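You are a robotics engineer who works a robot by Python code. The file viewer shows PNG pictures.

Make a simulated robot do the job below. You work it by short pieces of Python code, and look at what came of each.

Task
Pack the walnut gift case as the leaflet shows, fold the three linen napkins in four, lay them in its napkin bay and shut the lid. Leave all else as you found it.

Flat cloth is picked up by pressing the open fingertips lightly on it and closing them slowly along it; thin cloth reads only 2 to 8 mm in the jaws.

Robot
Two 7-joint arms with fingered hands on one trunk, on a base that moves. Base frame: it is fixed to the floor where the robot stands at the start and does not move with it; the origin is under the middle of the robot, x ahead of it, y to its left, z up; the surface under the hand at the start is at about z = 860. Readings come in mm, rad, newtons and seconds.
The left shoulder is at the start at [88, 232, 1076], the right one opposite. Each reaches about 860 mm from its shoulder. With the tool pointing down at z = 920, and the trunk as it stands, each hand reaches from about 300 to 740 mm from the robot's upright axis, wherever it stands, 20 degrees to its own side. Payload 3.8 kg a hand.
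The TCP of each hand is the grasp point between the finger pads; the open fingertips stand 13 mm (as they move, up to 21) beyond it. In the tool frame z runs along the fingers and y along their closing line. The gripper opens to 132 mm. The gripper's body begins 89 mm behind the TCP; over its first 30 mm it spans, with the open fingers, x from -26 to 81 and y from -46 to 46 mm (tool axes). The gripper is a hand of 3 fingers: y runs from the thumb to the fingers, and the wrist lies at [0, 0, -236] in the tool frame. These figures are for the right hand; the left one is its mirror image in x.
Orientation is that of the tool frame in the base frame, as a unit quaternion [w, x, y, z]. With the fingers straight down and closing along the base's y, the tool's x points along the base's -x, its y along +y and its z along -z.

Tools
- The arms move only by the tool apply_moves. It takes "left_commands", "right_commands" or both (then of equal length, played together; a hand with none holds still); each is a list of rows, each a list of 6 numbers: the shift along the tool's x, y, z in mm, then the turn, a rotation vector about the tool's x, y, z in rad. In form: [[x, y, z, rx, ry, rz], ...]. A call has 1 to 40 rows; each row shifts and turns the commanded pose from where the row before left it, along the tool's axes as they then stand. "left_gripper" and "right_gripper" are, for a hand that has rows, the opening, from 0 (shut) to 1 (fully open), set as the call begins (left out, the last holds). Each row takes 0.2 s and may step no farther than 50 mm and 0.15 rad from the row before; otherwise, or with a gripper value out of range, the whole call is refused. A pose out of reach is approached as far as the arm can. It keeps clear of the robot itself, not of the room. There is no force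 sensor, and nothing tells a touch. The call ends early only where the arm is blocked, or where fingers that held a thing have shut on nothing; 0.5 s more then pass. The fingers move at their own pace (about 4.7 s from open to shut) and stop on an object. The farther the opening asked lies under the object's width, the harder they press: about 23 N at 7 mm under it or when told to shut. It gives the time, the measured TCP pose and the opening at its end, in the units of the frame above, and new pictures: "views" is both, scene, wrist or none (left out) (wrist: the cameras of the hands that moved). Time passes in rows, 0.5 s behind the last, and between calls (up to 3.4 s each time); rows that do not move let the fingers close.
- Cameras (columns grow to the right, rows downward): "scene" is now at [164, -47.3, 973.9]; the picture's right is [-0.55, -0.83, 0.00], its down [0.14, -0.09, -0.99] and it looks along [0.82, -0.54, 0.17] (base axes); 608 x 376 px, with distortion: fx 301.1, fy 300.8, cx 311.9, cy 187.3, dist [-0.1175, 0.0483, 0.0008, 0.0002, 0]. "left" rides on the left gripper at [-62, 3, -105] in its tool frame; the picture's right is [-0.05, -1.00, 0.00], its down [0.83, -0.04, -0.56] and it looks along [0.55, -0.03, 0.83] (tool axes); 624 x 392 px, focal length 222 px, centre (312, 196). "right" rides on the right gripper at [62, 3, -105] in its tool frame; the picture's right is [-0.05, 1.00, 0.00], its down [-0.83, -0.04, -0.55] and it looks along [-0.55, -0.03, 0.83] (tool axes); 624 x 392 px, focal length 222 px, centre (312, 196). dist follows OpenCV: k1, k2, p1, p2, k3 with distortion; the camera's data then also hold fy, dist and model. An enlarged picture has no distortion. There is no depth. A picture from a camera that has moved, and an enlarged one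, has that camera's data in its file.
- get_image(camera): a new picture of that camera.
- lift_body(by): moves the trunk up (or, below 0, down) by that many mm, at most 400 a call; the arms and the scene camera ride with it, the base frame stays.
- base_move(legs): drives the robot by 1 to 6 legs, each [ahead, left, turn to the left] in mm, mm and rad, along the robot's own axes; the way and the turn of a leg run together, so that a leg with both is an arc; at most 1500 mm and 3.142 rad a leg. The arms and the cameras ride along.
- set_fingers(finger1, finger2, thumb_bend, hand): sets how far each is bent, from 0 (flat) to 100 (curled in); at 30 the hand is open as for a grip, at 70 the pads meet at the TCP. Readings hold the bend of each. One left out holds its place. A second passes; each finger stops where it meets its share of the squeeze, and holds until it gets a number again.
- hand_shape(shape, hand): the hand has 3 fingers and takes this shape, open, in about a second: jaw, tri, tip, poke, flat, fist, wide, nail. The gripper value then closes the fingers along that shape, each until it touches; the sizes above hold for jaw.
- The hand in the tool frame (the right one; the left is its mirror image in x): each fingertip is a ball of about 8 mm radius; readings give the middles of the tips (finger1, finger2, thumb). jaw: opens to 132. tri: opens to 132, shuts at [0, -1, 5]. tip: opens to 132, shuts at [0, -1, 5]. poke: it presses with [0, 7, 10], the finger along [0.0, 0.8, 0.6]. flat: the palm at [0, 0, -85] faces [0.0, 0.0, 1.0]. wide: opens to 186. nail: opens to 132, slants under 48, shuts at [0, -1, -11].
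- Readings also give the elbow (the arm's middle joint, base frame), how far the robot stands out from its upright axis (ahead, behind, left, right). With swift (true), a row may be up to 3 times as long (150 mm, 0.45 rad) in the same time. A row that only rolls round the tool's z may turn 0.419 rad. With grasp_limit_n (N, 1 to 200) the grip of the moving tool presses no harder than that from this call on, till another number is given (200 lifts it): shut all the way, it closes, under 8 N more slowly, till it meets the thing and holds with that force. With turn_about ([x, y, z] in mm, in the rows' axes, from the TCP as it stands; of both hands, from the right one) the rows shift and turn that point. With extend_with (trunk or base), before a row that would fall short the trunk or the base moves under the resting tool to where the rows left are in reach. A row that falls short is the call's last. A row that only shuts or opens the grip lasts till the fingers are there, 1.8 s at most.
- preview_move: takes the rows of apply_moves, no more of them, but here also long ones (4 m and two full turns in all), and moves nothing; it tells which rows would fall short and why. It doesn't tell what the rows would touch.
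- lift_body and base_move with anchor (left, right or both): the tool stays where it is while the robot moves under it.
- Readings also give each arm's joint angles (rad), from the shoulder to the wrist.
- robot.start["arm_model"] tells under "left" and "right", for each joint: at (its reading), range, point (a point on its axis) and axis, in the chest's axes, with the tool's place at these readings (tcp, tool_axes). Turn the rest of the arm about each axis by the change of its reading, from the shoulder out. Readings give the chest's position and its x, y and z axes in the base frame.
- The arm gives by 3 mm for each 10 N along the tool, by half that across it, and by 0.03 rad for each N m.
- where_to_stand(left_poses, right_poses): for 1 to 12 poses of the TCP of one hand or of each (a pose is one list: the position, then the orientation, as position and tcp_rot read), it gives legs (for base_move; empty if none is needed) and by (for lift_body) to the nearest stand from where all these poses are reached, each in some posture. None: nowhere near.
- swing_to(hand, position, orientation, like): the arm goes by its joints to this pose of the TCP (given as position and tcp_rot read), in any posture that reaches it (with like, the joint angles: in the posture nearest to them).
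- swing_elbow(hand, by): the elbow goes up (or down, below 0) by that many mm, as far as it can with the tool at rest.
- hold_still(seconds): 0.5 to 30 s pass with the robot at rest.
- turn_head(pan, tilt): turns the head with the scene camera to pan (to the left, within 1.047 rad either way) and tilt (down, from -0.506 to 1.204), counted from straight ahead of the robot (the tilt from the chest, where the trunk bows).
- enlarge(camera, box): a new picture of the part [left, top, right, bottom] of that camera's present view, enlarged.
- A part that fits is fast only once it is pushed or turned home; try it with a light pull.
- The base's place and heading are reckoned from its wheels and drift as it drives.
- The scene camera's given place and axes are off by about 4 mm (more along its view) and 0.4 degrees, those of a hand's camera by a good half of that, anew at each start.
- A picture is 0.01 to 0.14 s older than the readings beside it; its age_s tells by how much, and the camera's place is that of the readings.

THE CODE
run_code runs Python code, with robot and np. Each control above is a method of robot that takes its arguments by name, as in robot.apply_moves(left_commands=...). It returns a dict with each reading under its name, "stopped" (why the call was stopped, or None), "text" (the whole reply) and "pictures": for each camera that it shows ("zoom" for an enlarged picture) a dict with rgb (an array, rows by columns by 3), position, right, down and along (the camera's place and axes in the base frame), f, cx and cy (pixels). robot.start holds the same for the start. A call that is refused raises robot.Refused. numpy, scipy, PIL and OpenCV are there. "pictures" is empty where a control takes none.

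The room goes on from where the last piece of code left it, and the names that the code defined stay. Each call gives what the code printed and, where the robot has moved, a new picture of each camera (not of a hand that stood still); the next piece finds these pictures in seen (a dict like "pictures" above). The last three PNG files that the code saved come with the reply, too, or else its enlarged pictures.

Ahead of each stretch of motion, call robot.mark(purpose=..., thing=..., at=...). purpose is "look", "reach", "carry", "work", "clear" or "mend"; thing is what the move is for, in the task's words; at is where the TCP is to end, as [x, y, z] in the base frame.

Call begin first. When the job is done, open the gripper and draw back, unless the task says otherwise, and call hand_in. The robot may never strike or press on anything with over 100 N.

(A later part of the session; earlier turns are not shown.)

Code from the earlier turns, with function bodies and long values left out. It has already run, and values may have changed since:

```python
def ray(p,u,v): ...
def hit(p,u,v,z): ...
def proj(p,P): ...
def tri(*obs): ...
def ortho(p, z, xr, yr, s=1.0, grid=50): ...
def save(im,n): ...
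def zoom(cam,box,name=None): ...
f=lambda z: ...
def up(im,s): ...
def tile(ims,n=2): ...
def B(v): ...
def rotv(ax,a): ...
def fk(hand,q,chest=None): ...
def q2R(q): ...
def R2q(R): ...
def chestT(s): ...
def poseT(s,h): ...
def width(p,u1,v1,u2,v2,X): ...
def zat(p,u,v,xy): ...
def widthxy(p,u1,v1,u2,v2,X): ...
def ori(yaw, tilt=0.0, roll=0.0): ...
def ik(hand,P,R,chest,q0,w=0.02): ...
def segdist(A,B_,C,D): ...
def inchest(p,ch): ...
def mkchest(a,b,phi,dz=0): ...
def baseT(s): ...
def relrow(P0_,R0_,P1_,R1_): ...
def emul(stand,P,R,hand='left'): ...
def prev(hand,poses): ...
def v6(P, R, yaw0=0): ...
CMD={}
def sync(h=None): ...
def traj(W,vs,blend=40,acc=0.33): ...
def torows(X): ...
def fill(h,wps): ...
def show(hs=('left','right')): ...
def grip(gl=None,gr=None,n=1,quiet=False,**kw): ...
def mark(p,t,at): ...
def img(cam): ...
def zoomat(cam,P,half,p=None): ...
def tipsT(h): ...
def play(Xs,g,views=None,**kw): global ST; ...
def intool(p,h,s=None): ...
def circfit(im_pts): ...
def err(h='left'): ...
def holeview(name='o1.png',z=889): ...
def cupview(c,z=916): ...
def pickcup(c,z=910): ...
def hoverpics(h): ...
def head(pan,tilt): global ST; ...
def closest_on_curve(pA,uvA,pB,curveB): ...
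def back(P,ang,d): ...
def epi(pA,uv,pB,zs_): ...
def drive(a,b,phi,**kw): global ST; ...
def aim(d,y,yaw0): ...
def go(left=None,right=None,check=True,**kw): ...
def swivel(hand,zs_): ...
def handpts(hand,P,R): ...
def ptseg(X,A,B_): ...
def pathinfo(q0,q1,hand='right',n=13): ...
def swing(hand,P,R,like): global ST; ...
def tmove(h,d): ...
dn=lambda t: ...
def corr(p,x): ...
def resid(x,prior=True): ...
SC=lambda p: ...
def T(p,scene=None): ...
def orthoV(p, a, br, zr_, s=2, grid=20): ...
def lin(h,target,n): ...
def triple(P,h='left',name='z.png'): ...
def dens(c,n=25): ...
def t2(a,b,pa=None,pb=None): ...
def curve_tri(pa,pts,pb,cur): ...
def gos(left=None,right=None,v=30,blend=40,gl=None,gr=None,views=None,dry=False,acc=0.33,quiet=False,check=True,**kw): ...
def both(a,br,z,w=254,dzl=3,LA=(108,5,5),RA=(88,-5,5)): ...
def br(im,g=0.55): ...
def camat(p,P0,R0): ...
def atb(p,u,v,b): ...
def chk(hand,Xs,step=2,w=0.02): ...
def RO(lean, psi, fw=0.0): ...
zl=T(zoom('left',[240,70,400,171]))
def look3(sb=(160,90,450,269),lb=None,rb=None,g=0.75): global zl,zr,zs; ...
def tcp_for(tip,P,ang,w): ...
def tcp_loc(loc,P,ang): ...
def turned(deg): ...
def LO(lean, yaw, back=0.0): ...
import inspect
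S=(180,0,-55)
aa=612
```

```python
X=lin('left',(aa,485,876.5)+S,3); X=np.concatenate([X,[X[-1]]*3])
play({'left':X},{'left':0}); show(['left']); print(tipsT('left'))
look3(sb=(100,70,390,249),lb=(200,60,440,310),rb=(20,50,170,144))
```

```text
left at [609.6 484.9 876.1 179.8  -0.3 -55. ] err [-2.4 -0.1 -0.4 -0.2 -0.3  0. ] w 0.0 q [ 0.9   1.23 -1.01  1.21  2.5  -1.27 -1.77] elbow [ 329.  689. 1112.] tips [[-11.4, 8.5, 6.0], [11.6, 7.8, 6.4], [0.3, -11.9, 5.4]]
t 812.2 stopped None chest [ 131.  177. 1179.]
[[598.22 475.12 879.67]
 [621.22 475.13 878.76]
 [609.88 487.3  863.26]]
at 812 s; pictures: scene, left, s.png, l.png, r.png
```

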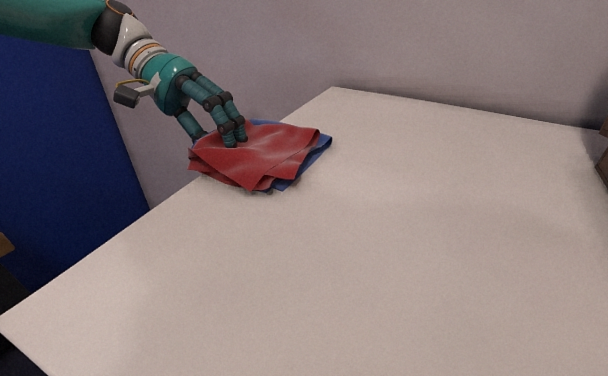

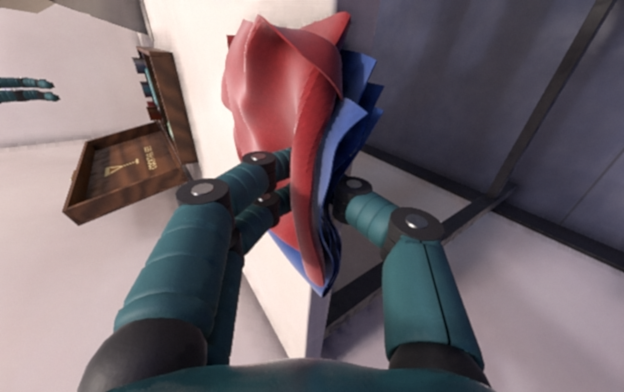

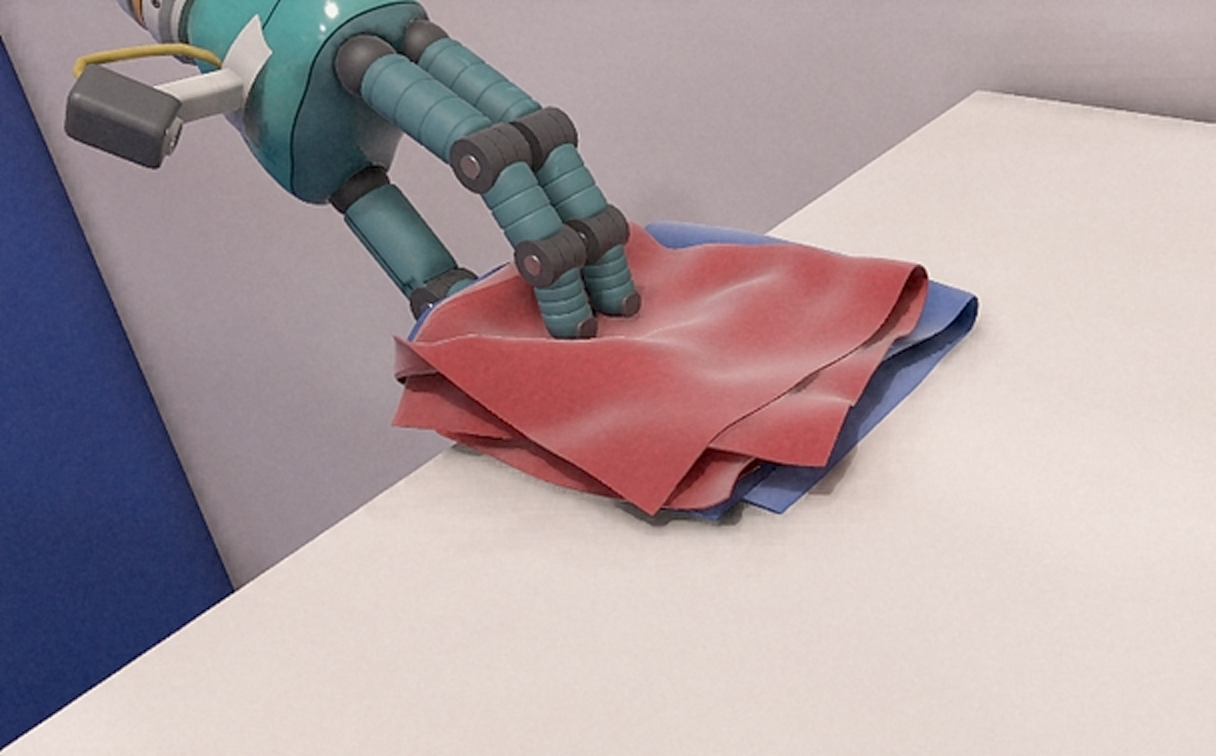

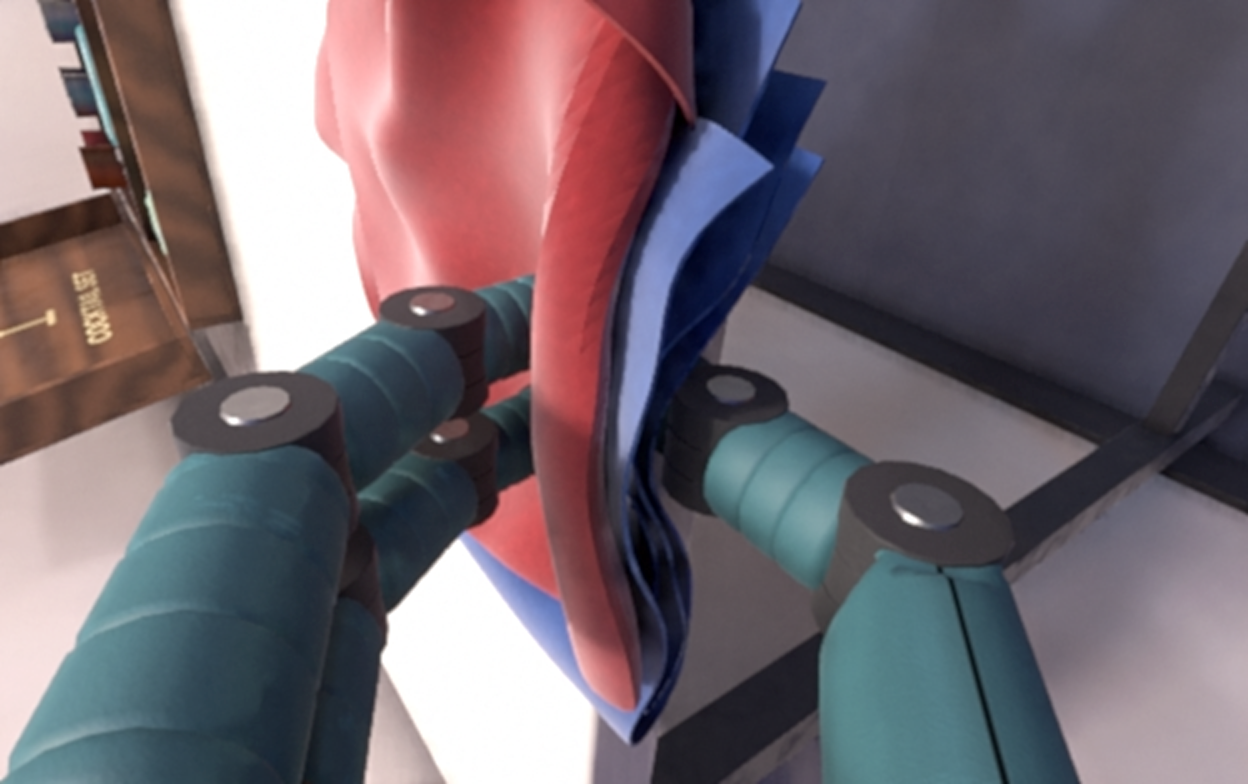

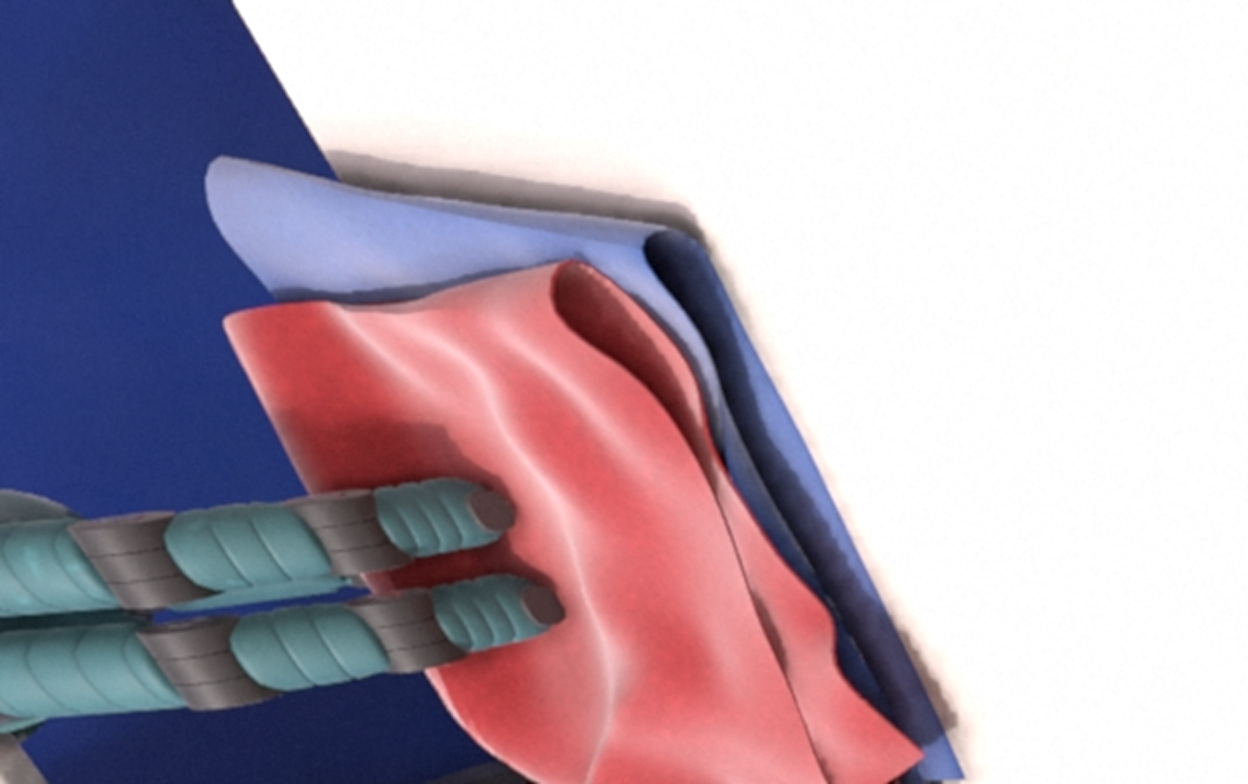

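```python
mark('carry','red and blue napkins',(612,405,1050))
W=[(aa,480,915,180,0,-51),(aa,455,968,180,0,-43),(aa,420,1015,180,0,-36),(aa,405,1052,180,0,-35)]
gos(left=W,v=[11,14,15,15],blend=30)
look3(sb=(120,0,440,198),rb=(20,50,220,175))
```

```text
left at [ 610.6  404.  1051.3  180.3   -0.3  -34.8] err [-1.4 -1.  -0.7  0.3 -0.3  0.2] w 0.0 q [ 1.39  1.37 -1.07  1.66  2.2  -1.29 -1.02] elbow [ 350.  682. 1225.] tips [[-11.5, 6.8, 5.7], [12.3, 6.8, 6.7], [-0.4, -10.2, 4.9]]
t 816.0 stopped None chest [ 131.  177. 1179.]
at 817 s; pictures: scene, left, s.png, l.png, r.png
```

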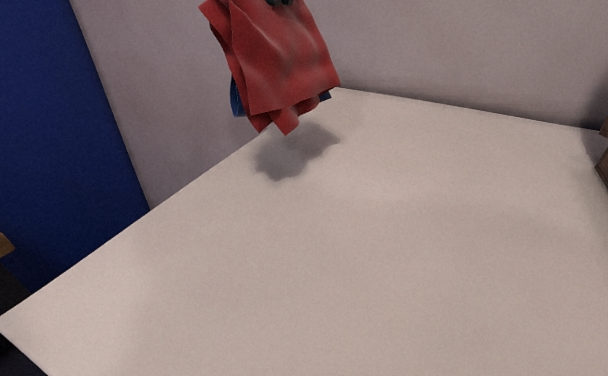

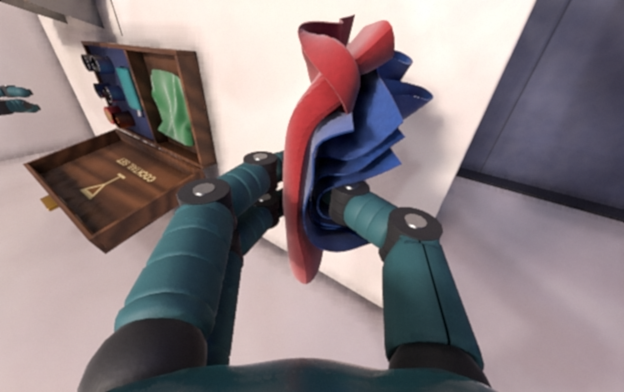

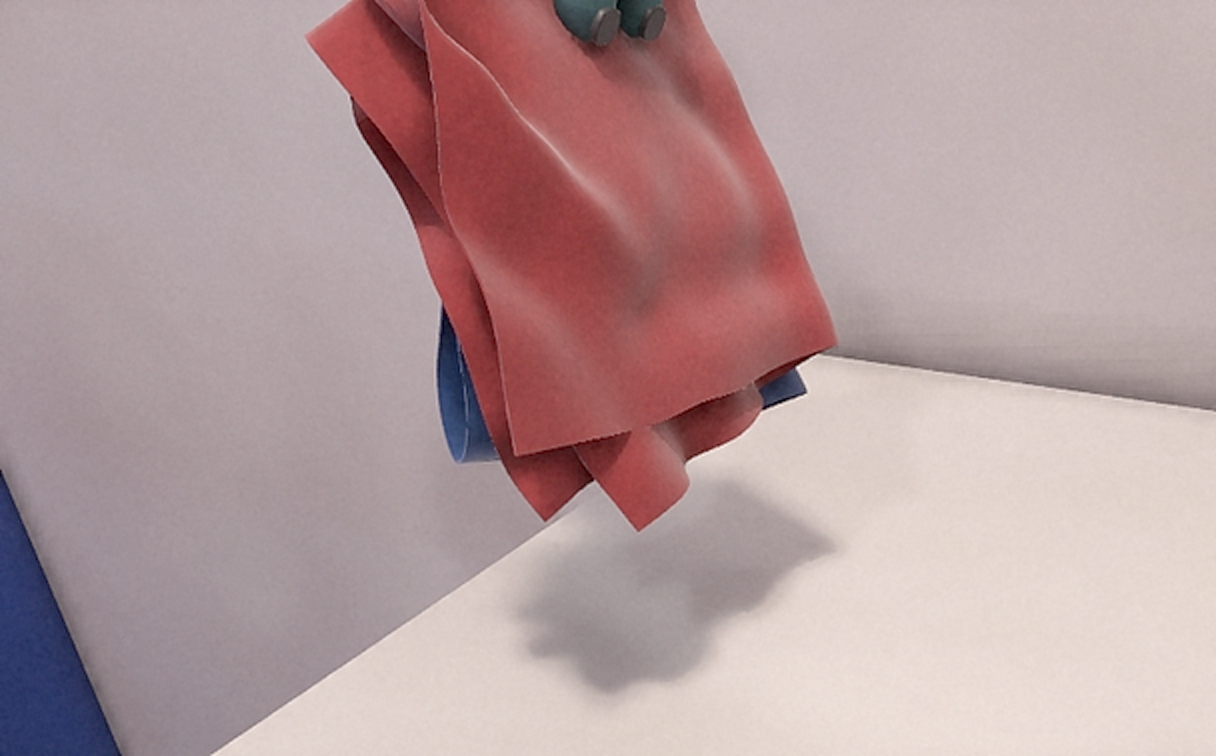

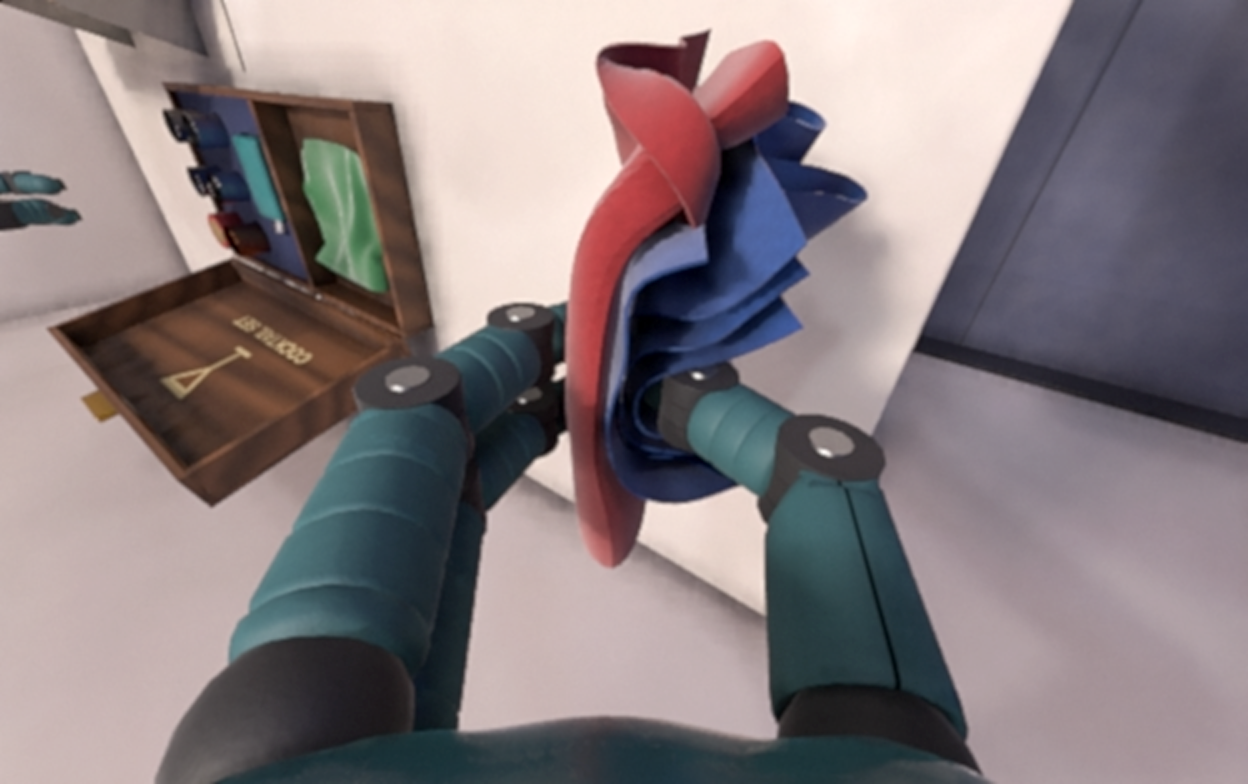

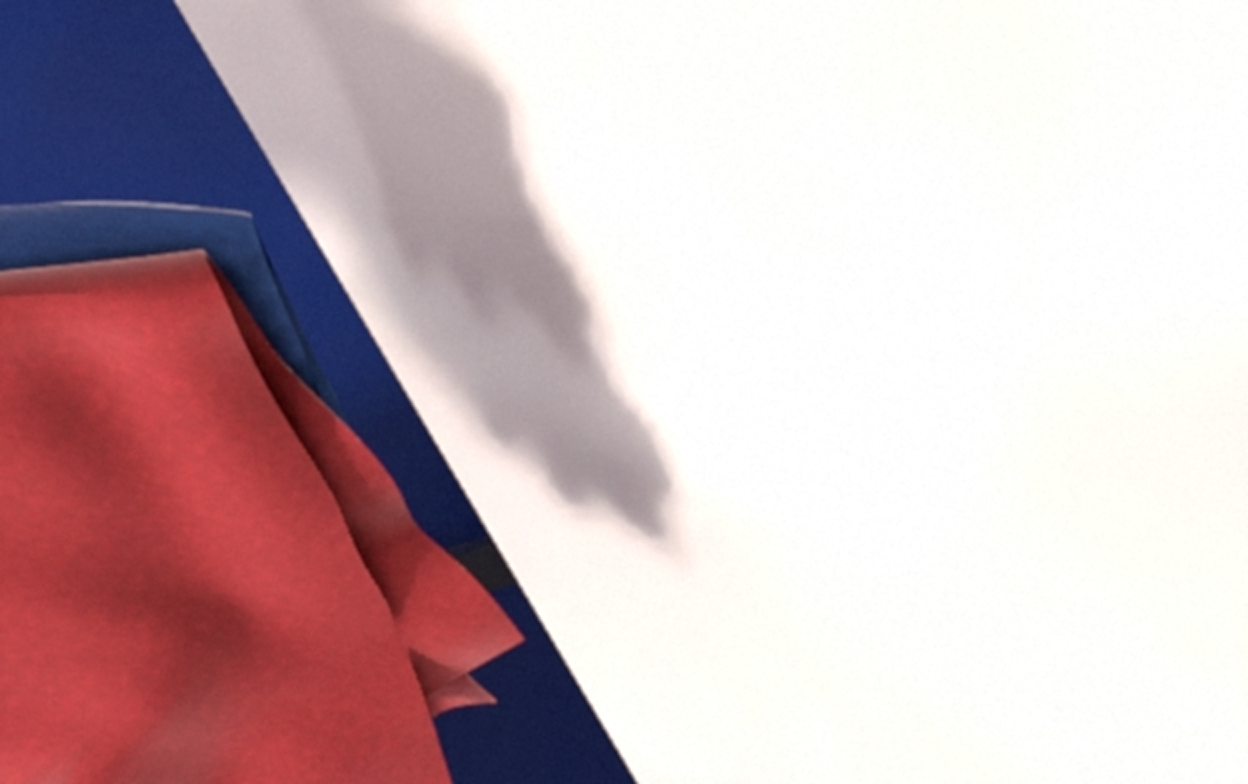

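```python
z2=T(zoom('left',(240,110,460,300))); save(br(up(z2['rgb'],2),0.55),'l.png')
z3=T(zoom('right',(0,70,190,190))); save(br(up(z3['rgb'],2),0.7),'r.png')
z1=T(zoom('scene',(190,0,360,140))); save(br(up(z1['rgb'],2),0.6),'s.png')
print(zl['position'],zl['along'],zl['right'],zl['down'])
```

```text
[ 549.58  462.36 1139.2 ] [ 0.55 -0.45 -0.7 ] [-0.06  0.82 -0.57] [0.83 0.36 0.43]
at 818 s; pictures: l.png, r.png, s.png
```

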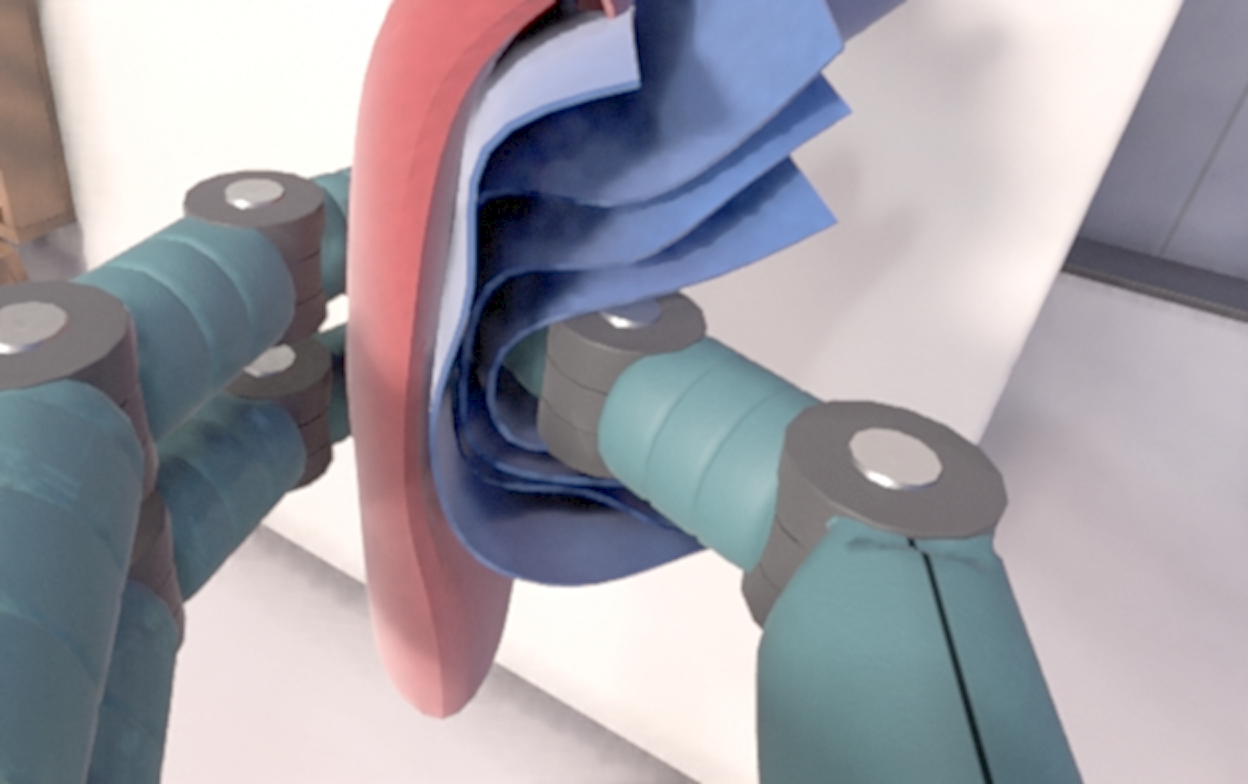

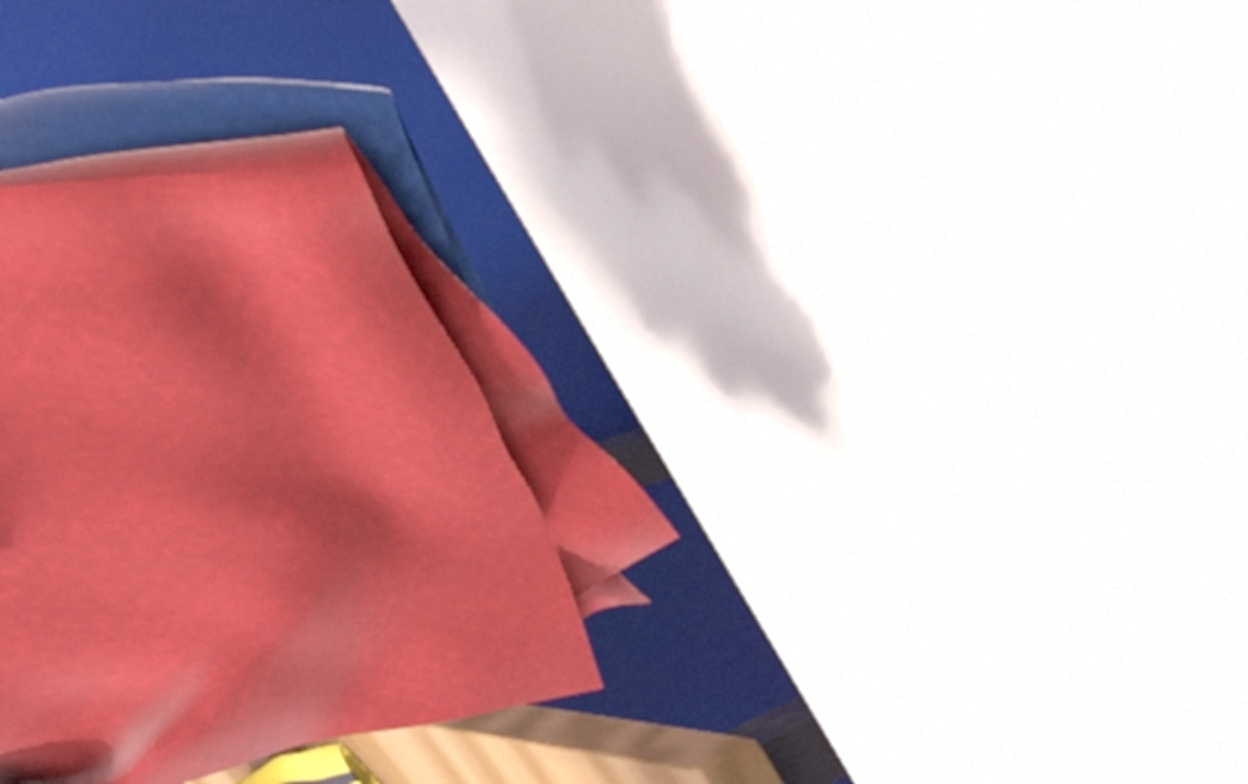

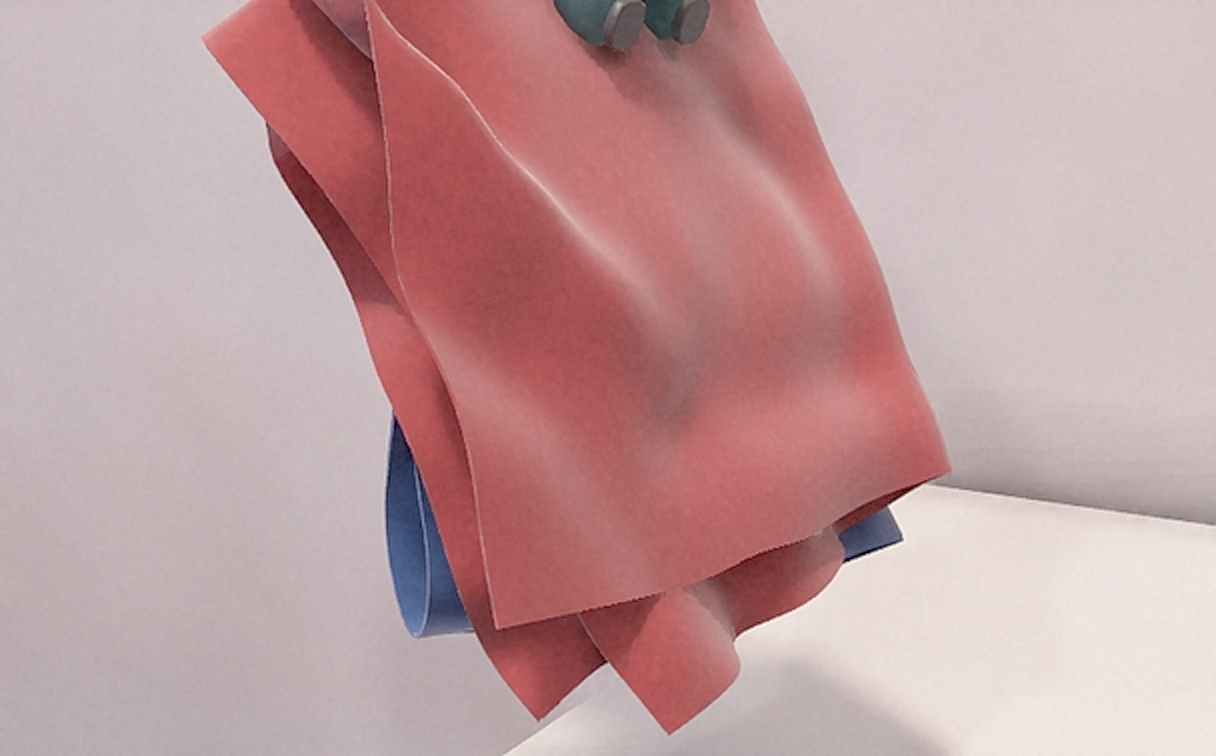

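```python
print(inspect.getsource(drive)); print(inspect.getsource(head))
mark('carry','red and blue napkins',(643,200,1052))
drive(150,50,-0.15)
head(0.05,0.5)
show()
```

```text
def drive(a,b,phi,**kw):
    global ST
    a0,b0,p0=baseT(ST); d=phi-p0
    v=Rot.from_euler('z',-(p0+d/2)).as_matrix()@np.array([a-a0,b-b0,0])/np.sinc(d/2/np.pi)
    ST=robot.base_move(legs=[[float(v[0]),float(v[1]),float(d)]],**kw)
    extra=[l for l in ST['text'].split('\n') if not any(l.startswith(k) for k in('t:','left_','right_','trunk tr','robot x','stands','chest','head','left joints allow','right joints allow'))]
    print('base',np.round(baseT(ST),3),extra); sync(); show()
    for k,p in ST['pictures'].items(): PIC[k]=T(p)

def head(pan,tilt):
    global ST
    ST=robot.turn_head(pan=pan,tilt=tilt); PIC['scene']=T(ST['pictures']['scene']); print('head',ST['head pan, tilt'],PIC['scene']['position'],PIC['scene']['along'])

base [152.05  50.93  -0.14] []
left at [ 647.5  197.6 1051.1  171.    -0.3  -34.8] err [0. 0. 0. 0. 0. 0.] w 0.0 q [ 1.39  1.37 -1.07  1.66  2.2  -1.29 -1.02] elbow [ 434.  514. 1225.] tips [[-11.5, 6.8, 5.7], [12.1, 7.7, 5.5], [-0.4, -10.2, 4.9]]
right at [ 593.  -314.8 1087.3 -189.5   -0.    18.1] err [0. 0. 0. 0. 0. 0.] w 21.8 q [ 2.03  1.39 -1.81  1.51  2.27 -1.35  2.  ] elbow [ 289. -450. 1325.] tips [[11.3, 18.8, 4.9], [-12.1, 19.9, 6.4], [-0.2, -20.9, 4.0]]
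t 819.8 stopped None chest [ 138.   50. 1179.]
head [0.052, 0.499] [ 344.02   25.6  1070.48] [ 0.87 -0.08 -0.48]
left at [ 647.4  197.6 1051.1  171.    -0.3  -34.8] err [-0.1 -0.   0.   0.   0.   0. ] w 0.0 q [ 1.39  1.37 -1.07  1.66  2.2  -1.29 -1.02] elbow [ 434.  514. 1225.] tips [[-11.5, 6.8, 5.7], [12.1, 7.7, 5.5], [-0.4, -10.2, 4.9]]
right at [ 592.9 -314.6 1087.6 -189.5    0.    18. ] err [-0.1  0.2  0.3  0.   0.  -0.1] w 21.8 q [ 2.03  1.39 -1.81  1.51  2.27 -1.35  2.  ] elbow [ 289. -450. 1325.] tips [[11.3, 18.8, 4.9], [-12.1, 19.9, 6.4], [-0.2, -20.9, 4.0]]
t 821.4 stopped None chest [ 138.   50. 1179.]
at 822 s; pictures: scene, right, left
```

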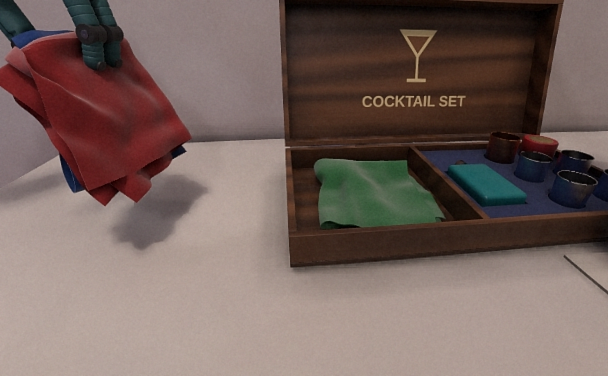

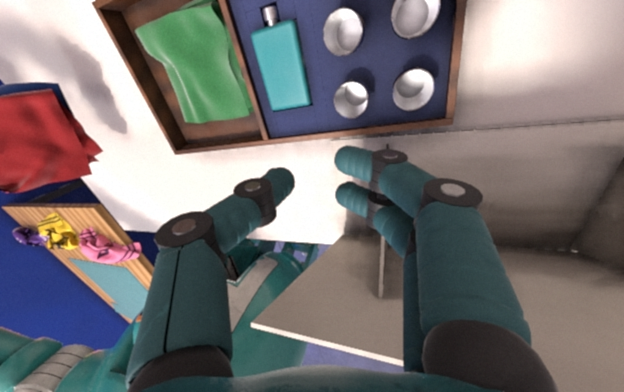

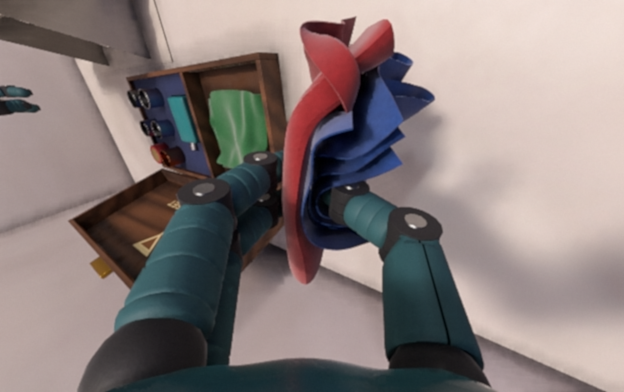

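```python
zs=T(zoom('scene',(250,90,530,263))); zr=T(zoom('right',(80,0,330,160))); zl=T(zoom('left',(130,40,330,200)))
save(br(up(zs['rgb'],2),0.6),'s.png'); save(br(up(zl['rgb'],2),0.8),'l.png'); save(br(up(zr['rgb'],2),0.8),'r.png')
```

```text
at 822 s; pictures: s.png, l.png, r.png
```

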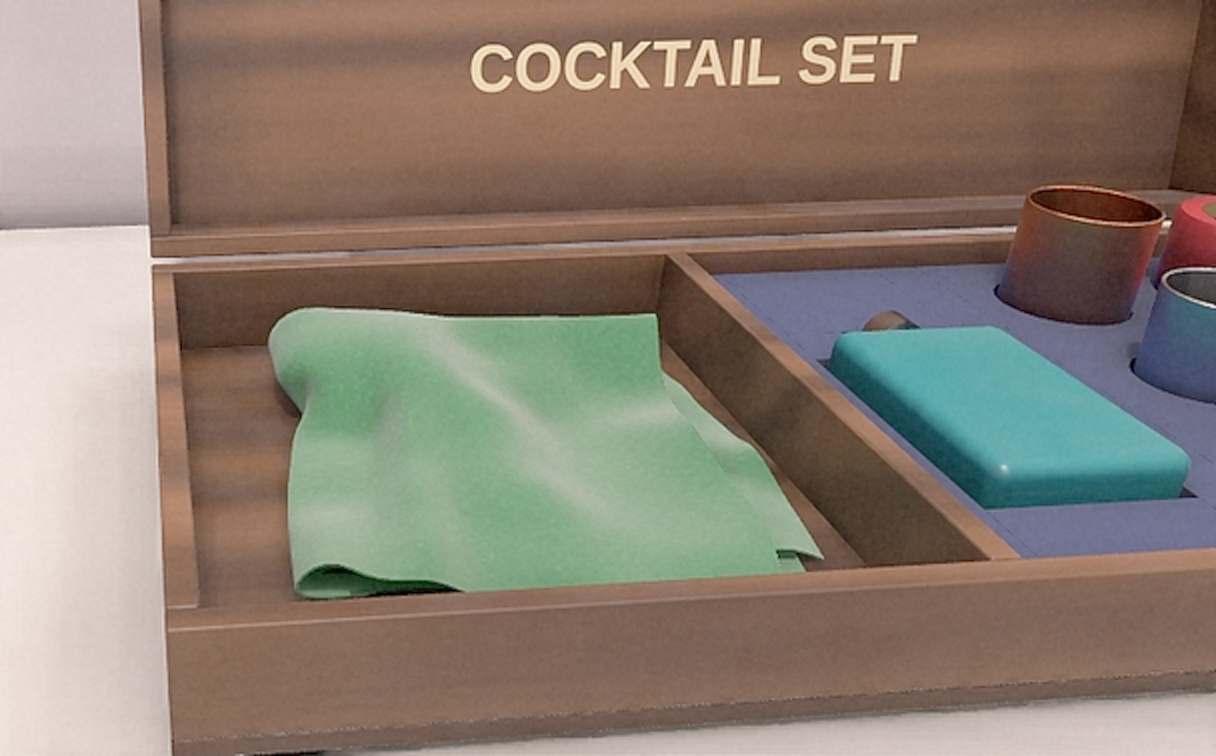

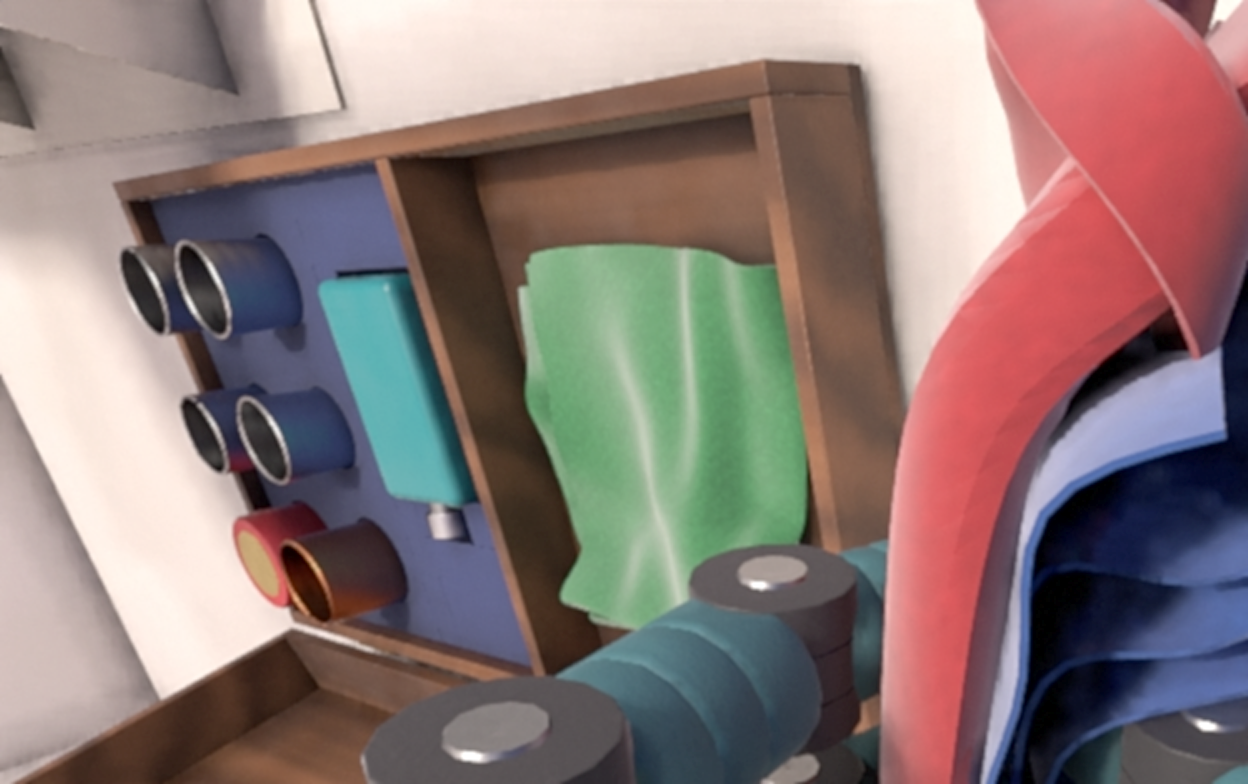

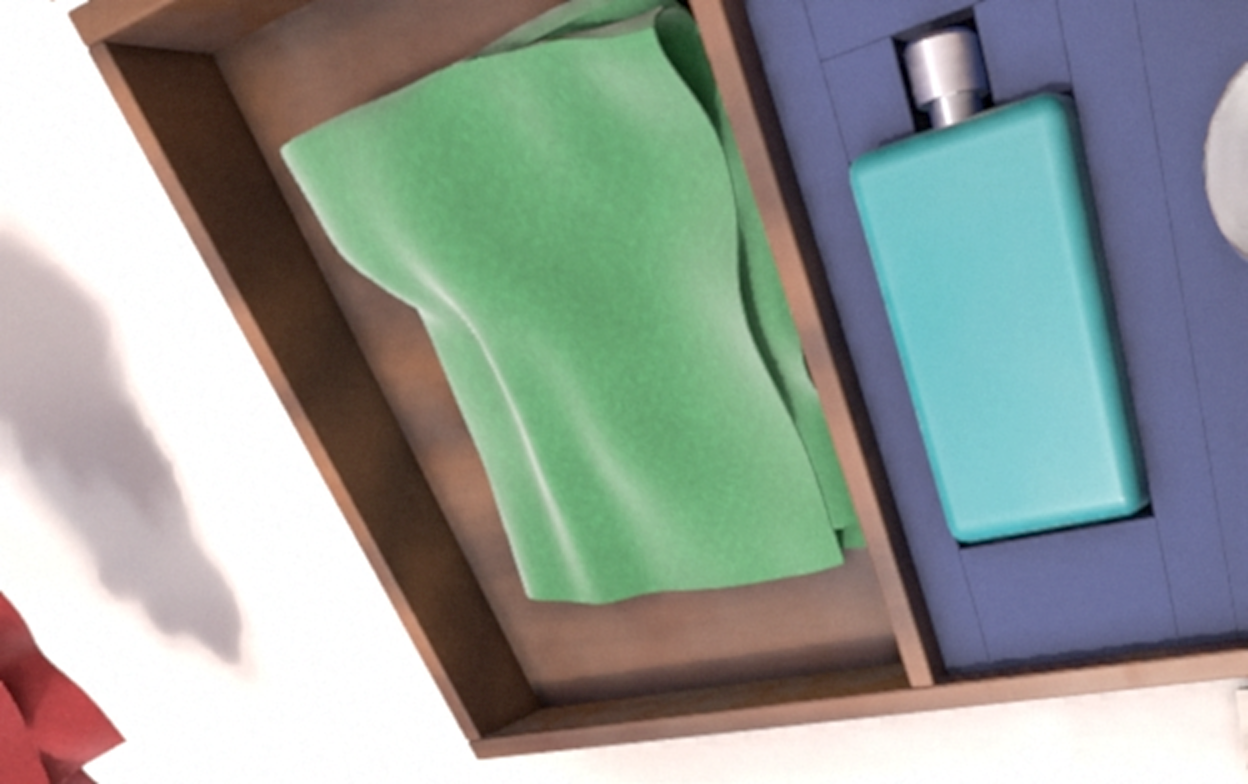

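```python
print('NL outer',t2((167,632),(477,758),zs,zr),t2((167,632),(766,61),zs,zl))
print('NL inner',t2((199,605),(484,737),zs,zr),t2((199,605),(750,97),zs,zl))
print('NR inner',t2((990,560),(912,686),zs,zr),t2((990,560),(388,158),zs,zl))
print('FL inner',t2((175,274),(104,43),zs,zr))
print('FR inner',hit(zs,667/2,254/2,899))
print('green NL',t2((294,592),(527,597),zs,zr),'green FL',t2((270,340),(282,150),zs,zr),'green FR',t2((657,315),(662,10),zs,zr))
```

```text
NL outer (array([560.26,  26.88, 902.  ]), [0.8, 0.8]) (array([563.67,  24.47, 901.44]), [3.0, 3.0])
NL inner (array([568.08,  18.92, 901.93]), [0.1, 0.1]) (array([571.11,  17.17, 902.42]), [2.8, 2.8])
NR inner (array([ 567.4 , -168.07,  900.75]), [0.0, 0.0]) (array([ 572.54, -173.36,  900.31]), [3.3, 3.3])
FL inner (array([771.66,  17.78, 901.74]), [1.4, 1.4])
FR inner [ 774.25 -171.32  899.  ]
green NL (array([608.52,  -6.38, 875.6 ]), [1.7, 1.7]) green FL (array([739.88, -13.34, 889.  ]), [2.5, 2.5]) green FR (array([ 735.51, -153.64,  891.18]), [0.2, 0.2])
at 822 s; pictures: none, as the robot has not moved
```

```python
mark('carry','red and blue napkins',(664,-60,1062))
W=[(655,80,1066,176,0,-18),(664,-60,1062,180,0,-2)]
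Xs=gos(left=W,v=22,dry=True); chk('left',Xs['left'],4)
gos(left=W,v=22)
zs=T(zoom('scene',(220,0,600,235))); zl=T(zoom('left',(190,0,480,300))); zr=img('right')
save(br(up(zs['rgb'],2),0.6),'s.png'); save(br(up(zl['rgb'],2),0.7),'l.png'); save(br(up(zr['rgb'],2),0.8),'r.png')
```

```text
14 rows: every row is in reach
left 
[ 647.  198. 1051.  171.   -0.  -35.] [ 1.39  1.37 -1.07  1.66  2.2  -1.29 -1.02] 0.0 elbow [ 434.  514. 1225.] leaf 490
[ 652.  131. 1060.  174.   -0.  -25.] [ 1.58  1.2  -1.16  1.68  2.01 -1.33 -0.71] 0.0 elbow [ 477.  463. 1241.] leaf 429
[ 657.   48. 1065.  177.   -0.  -14.] [ 1.77  0.91 -1.27  1.54  1.88 -1.43 -0.46] 0.0 elbow [ 518.  368. 1263.] leaf 356
[ 662.  -35. 1063.  179.   -0.   -5.] [ 1.9   0.56 -1.36  1.21  1.84 -1.55 -0.39] 0.0 elbow [ 528.  251. 1275.] leaf 288
[ 664.  -60. 1062.  180.    0.   -2.] [ 1.94  0.44 -1.38  1.06  1.84 -1.59 -0.4 ] 0.0 elbow [ 522.  211. 1275.] leaf 268
left at [ 662.8  -59.9 1062.1  180.1   -0.3   -2.3] err [-1.2  0.1  0.1  0.1 -0.3 -0.3] w 0.0 q [ 1.92  0.44 -1.35  1.06  1.82 -1.6  -0.39] elbow [ 523.  212. 1272.] tips [[-11.5, 6.8, 5.7], [12.3, 7.5, 5.9], [-0.4, -10.2, 4.9]]
t 825.0 stopped None chest [ 137.   51. 1180.]
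at 826 s; pictures: scene, left, s.png, l.png, r.png
```

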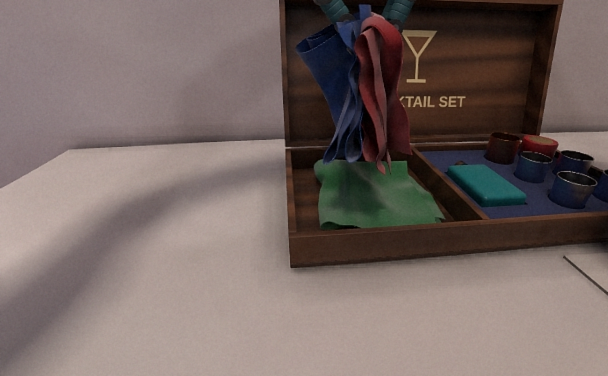

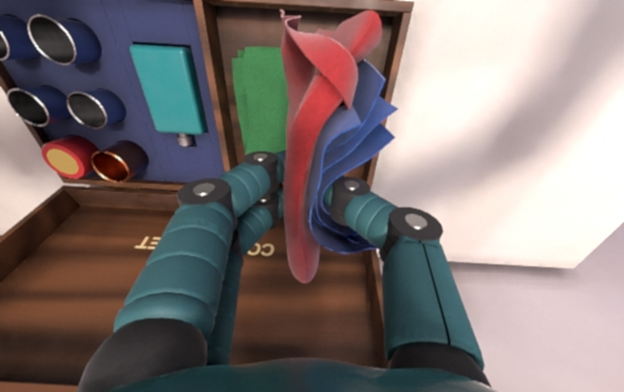

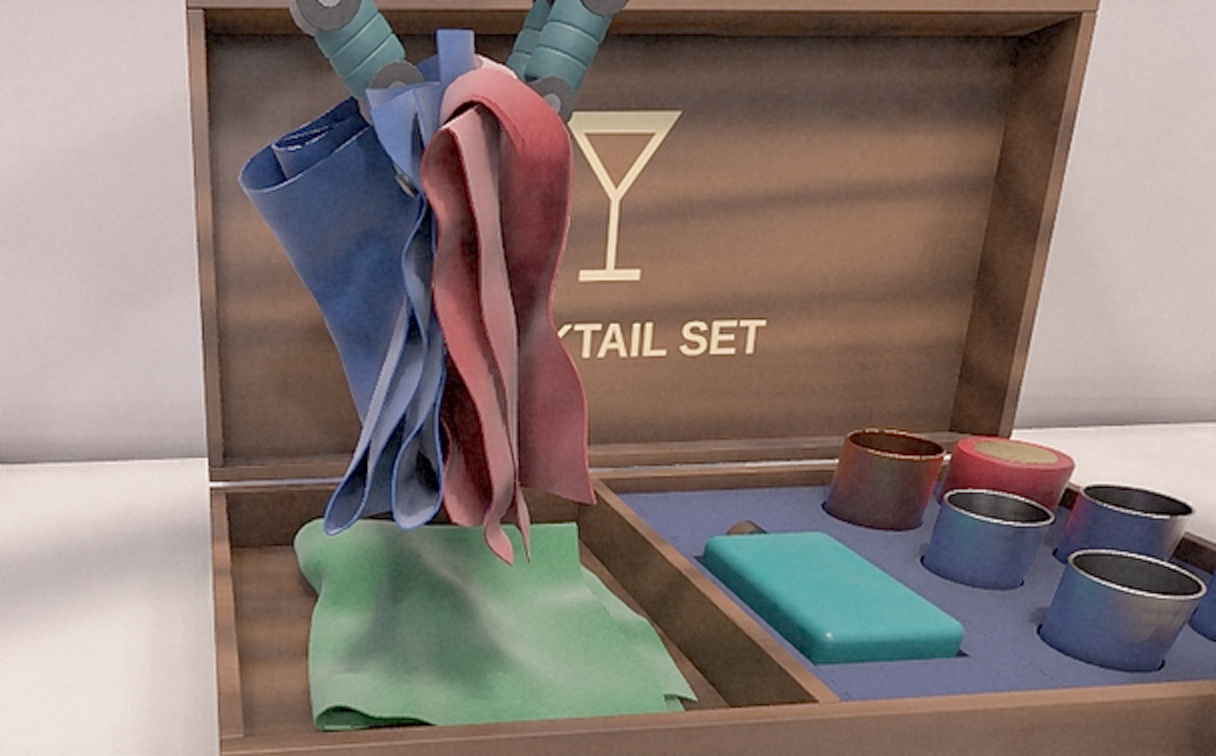

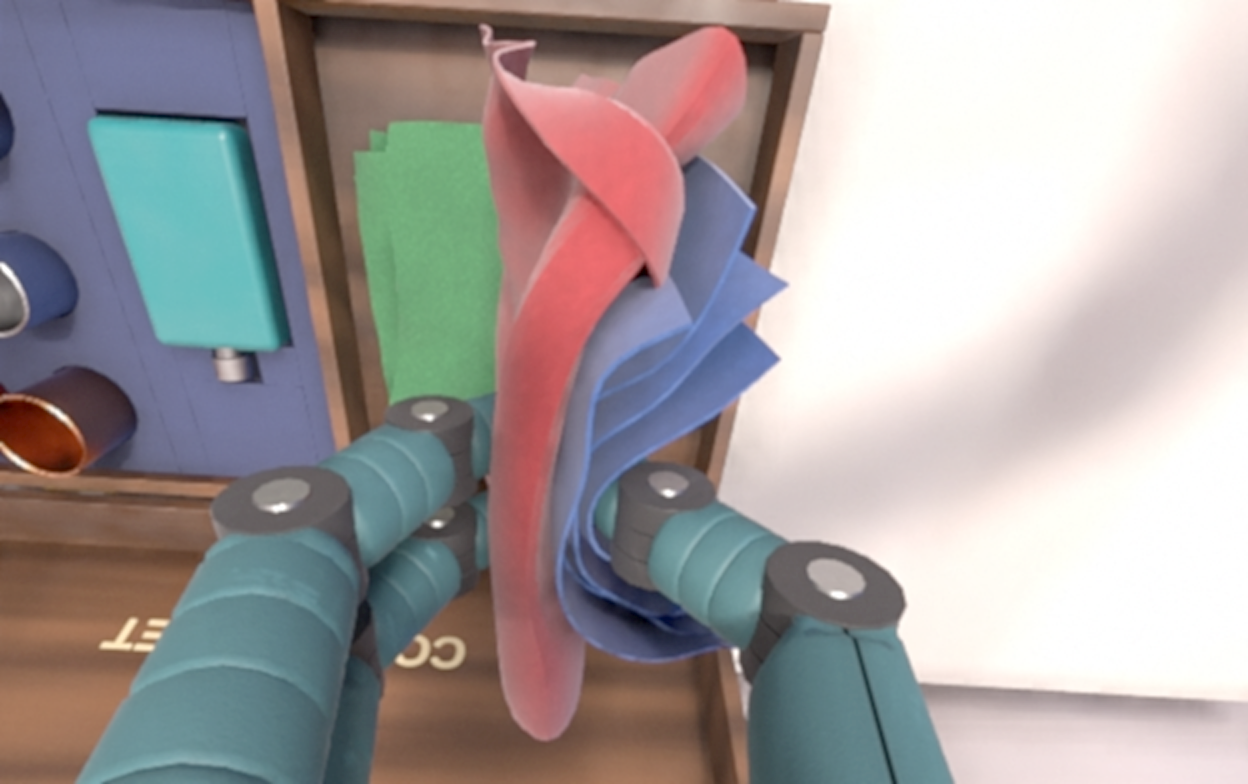

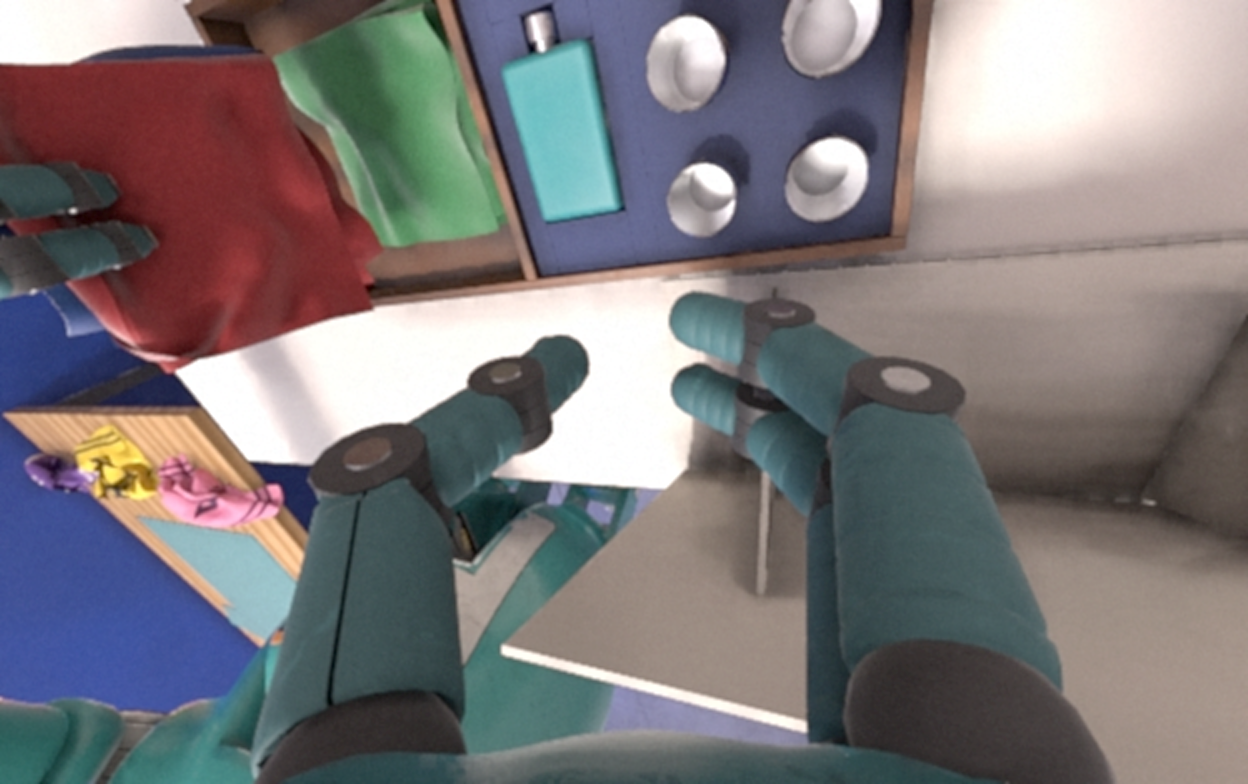

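```python
def hita(p,u,v,a):
    o,d=ray(p,u/2,v/2); return (o+d*(a-o[0])/d[0]).round()
for n,uv,a in (('blue outer',(335,533),605),('blue inner',(415,529),605),('D',(512,563),620),('A',(529,560),597),('wing',(243,190),705),('P',(368,90),612)):
    print(n,hita(zs,*uv,a))
print('C',t2((593,503),(372,310),zs,zr),'D',t2((512,563),(382,248),zs,zr),'A',t2((529,560),(376,281),zs,zr))
print('red FR',hita(zr,272,57,725),'P',t2((368,90),(690,322),zs,zl))
print('flask top',t2((828,637),(92,120),zs,zl))
```

```text
blue outer [605. -14. 952.]
blue inner [605. -40. 952.]
D [620. -79. 930.]
A [597. -76. 943.]
wing [ 705.    8. 1045.]
P [ 612.  -21. 1075.]
C (array([579.22, -85.46, 969.84]), [0.5, 0.5]) D (array([612.8 , -77.3 , 932.98]), [1.1, 1.1]) A (array([592.48, -73.56, 945.7 ]), [0.7, 0.7])
red FR [725. -80. 946.] P (array([ 628.37,  -32.09, 1073.85]), [8.1, 8.1])
flask top (array([ 615.72, -226.43,  902.02]), [21.2, 21.2])
at 826 s; pictures: none, as the robot has not moved
```

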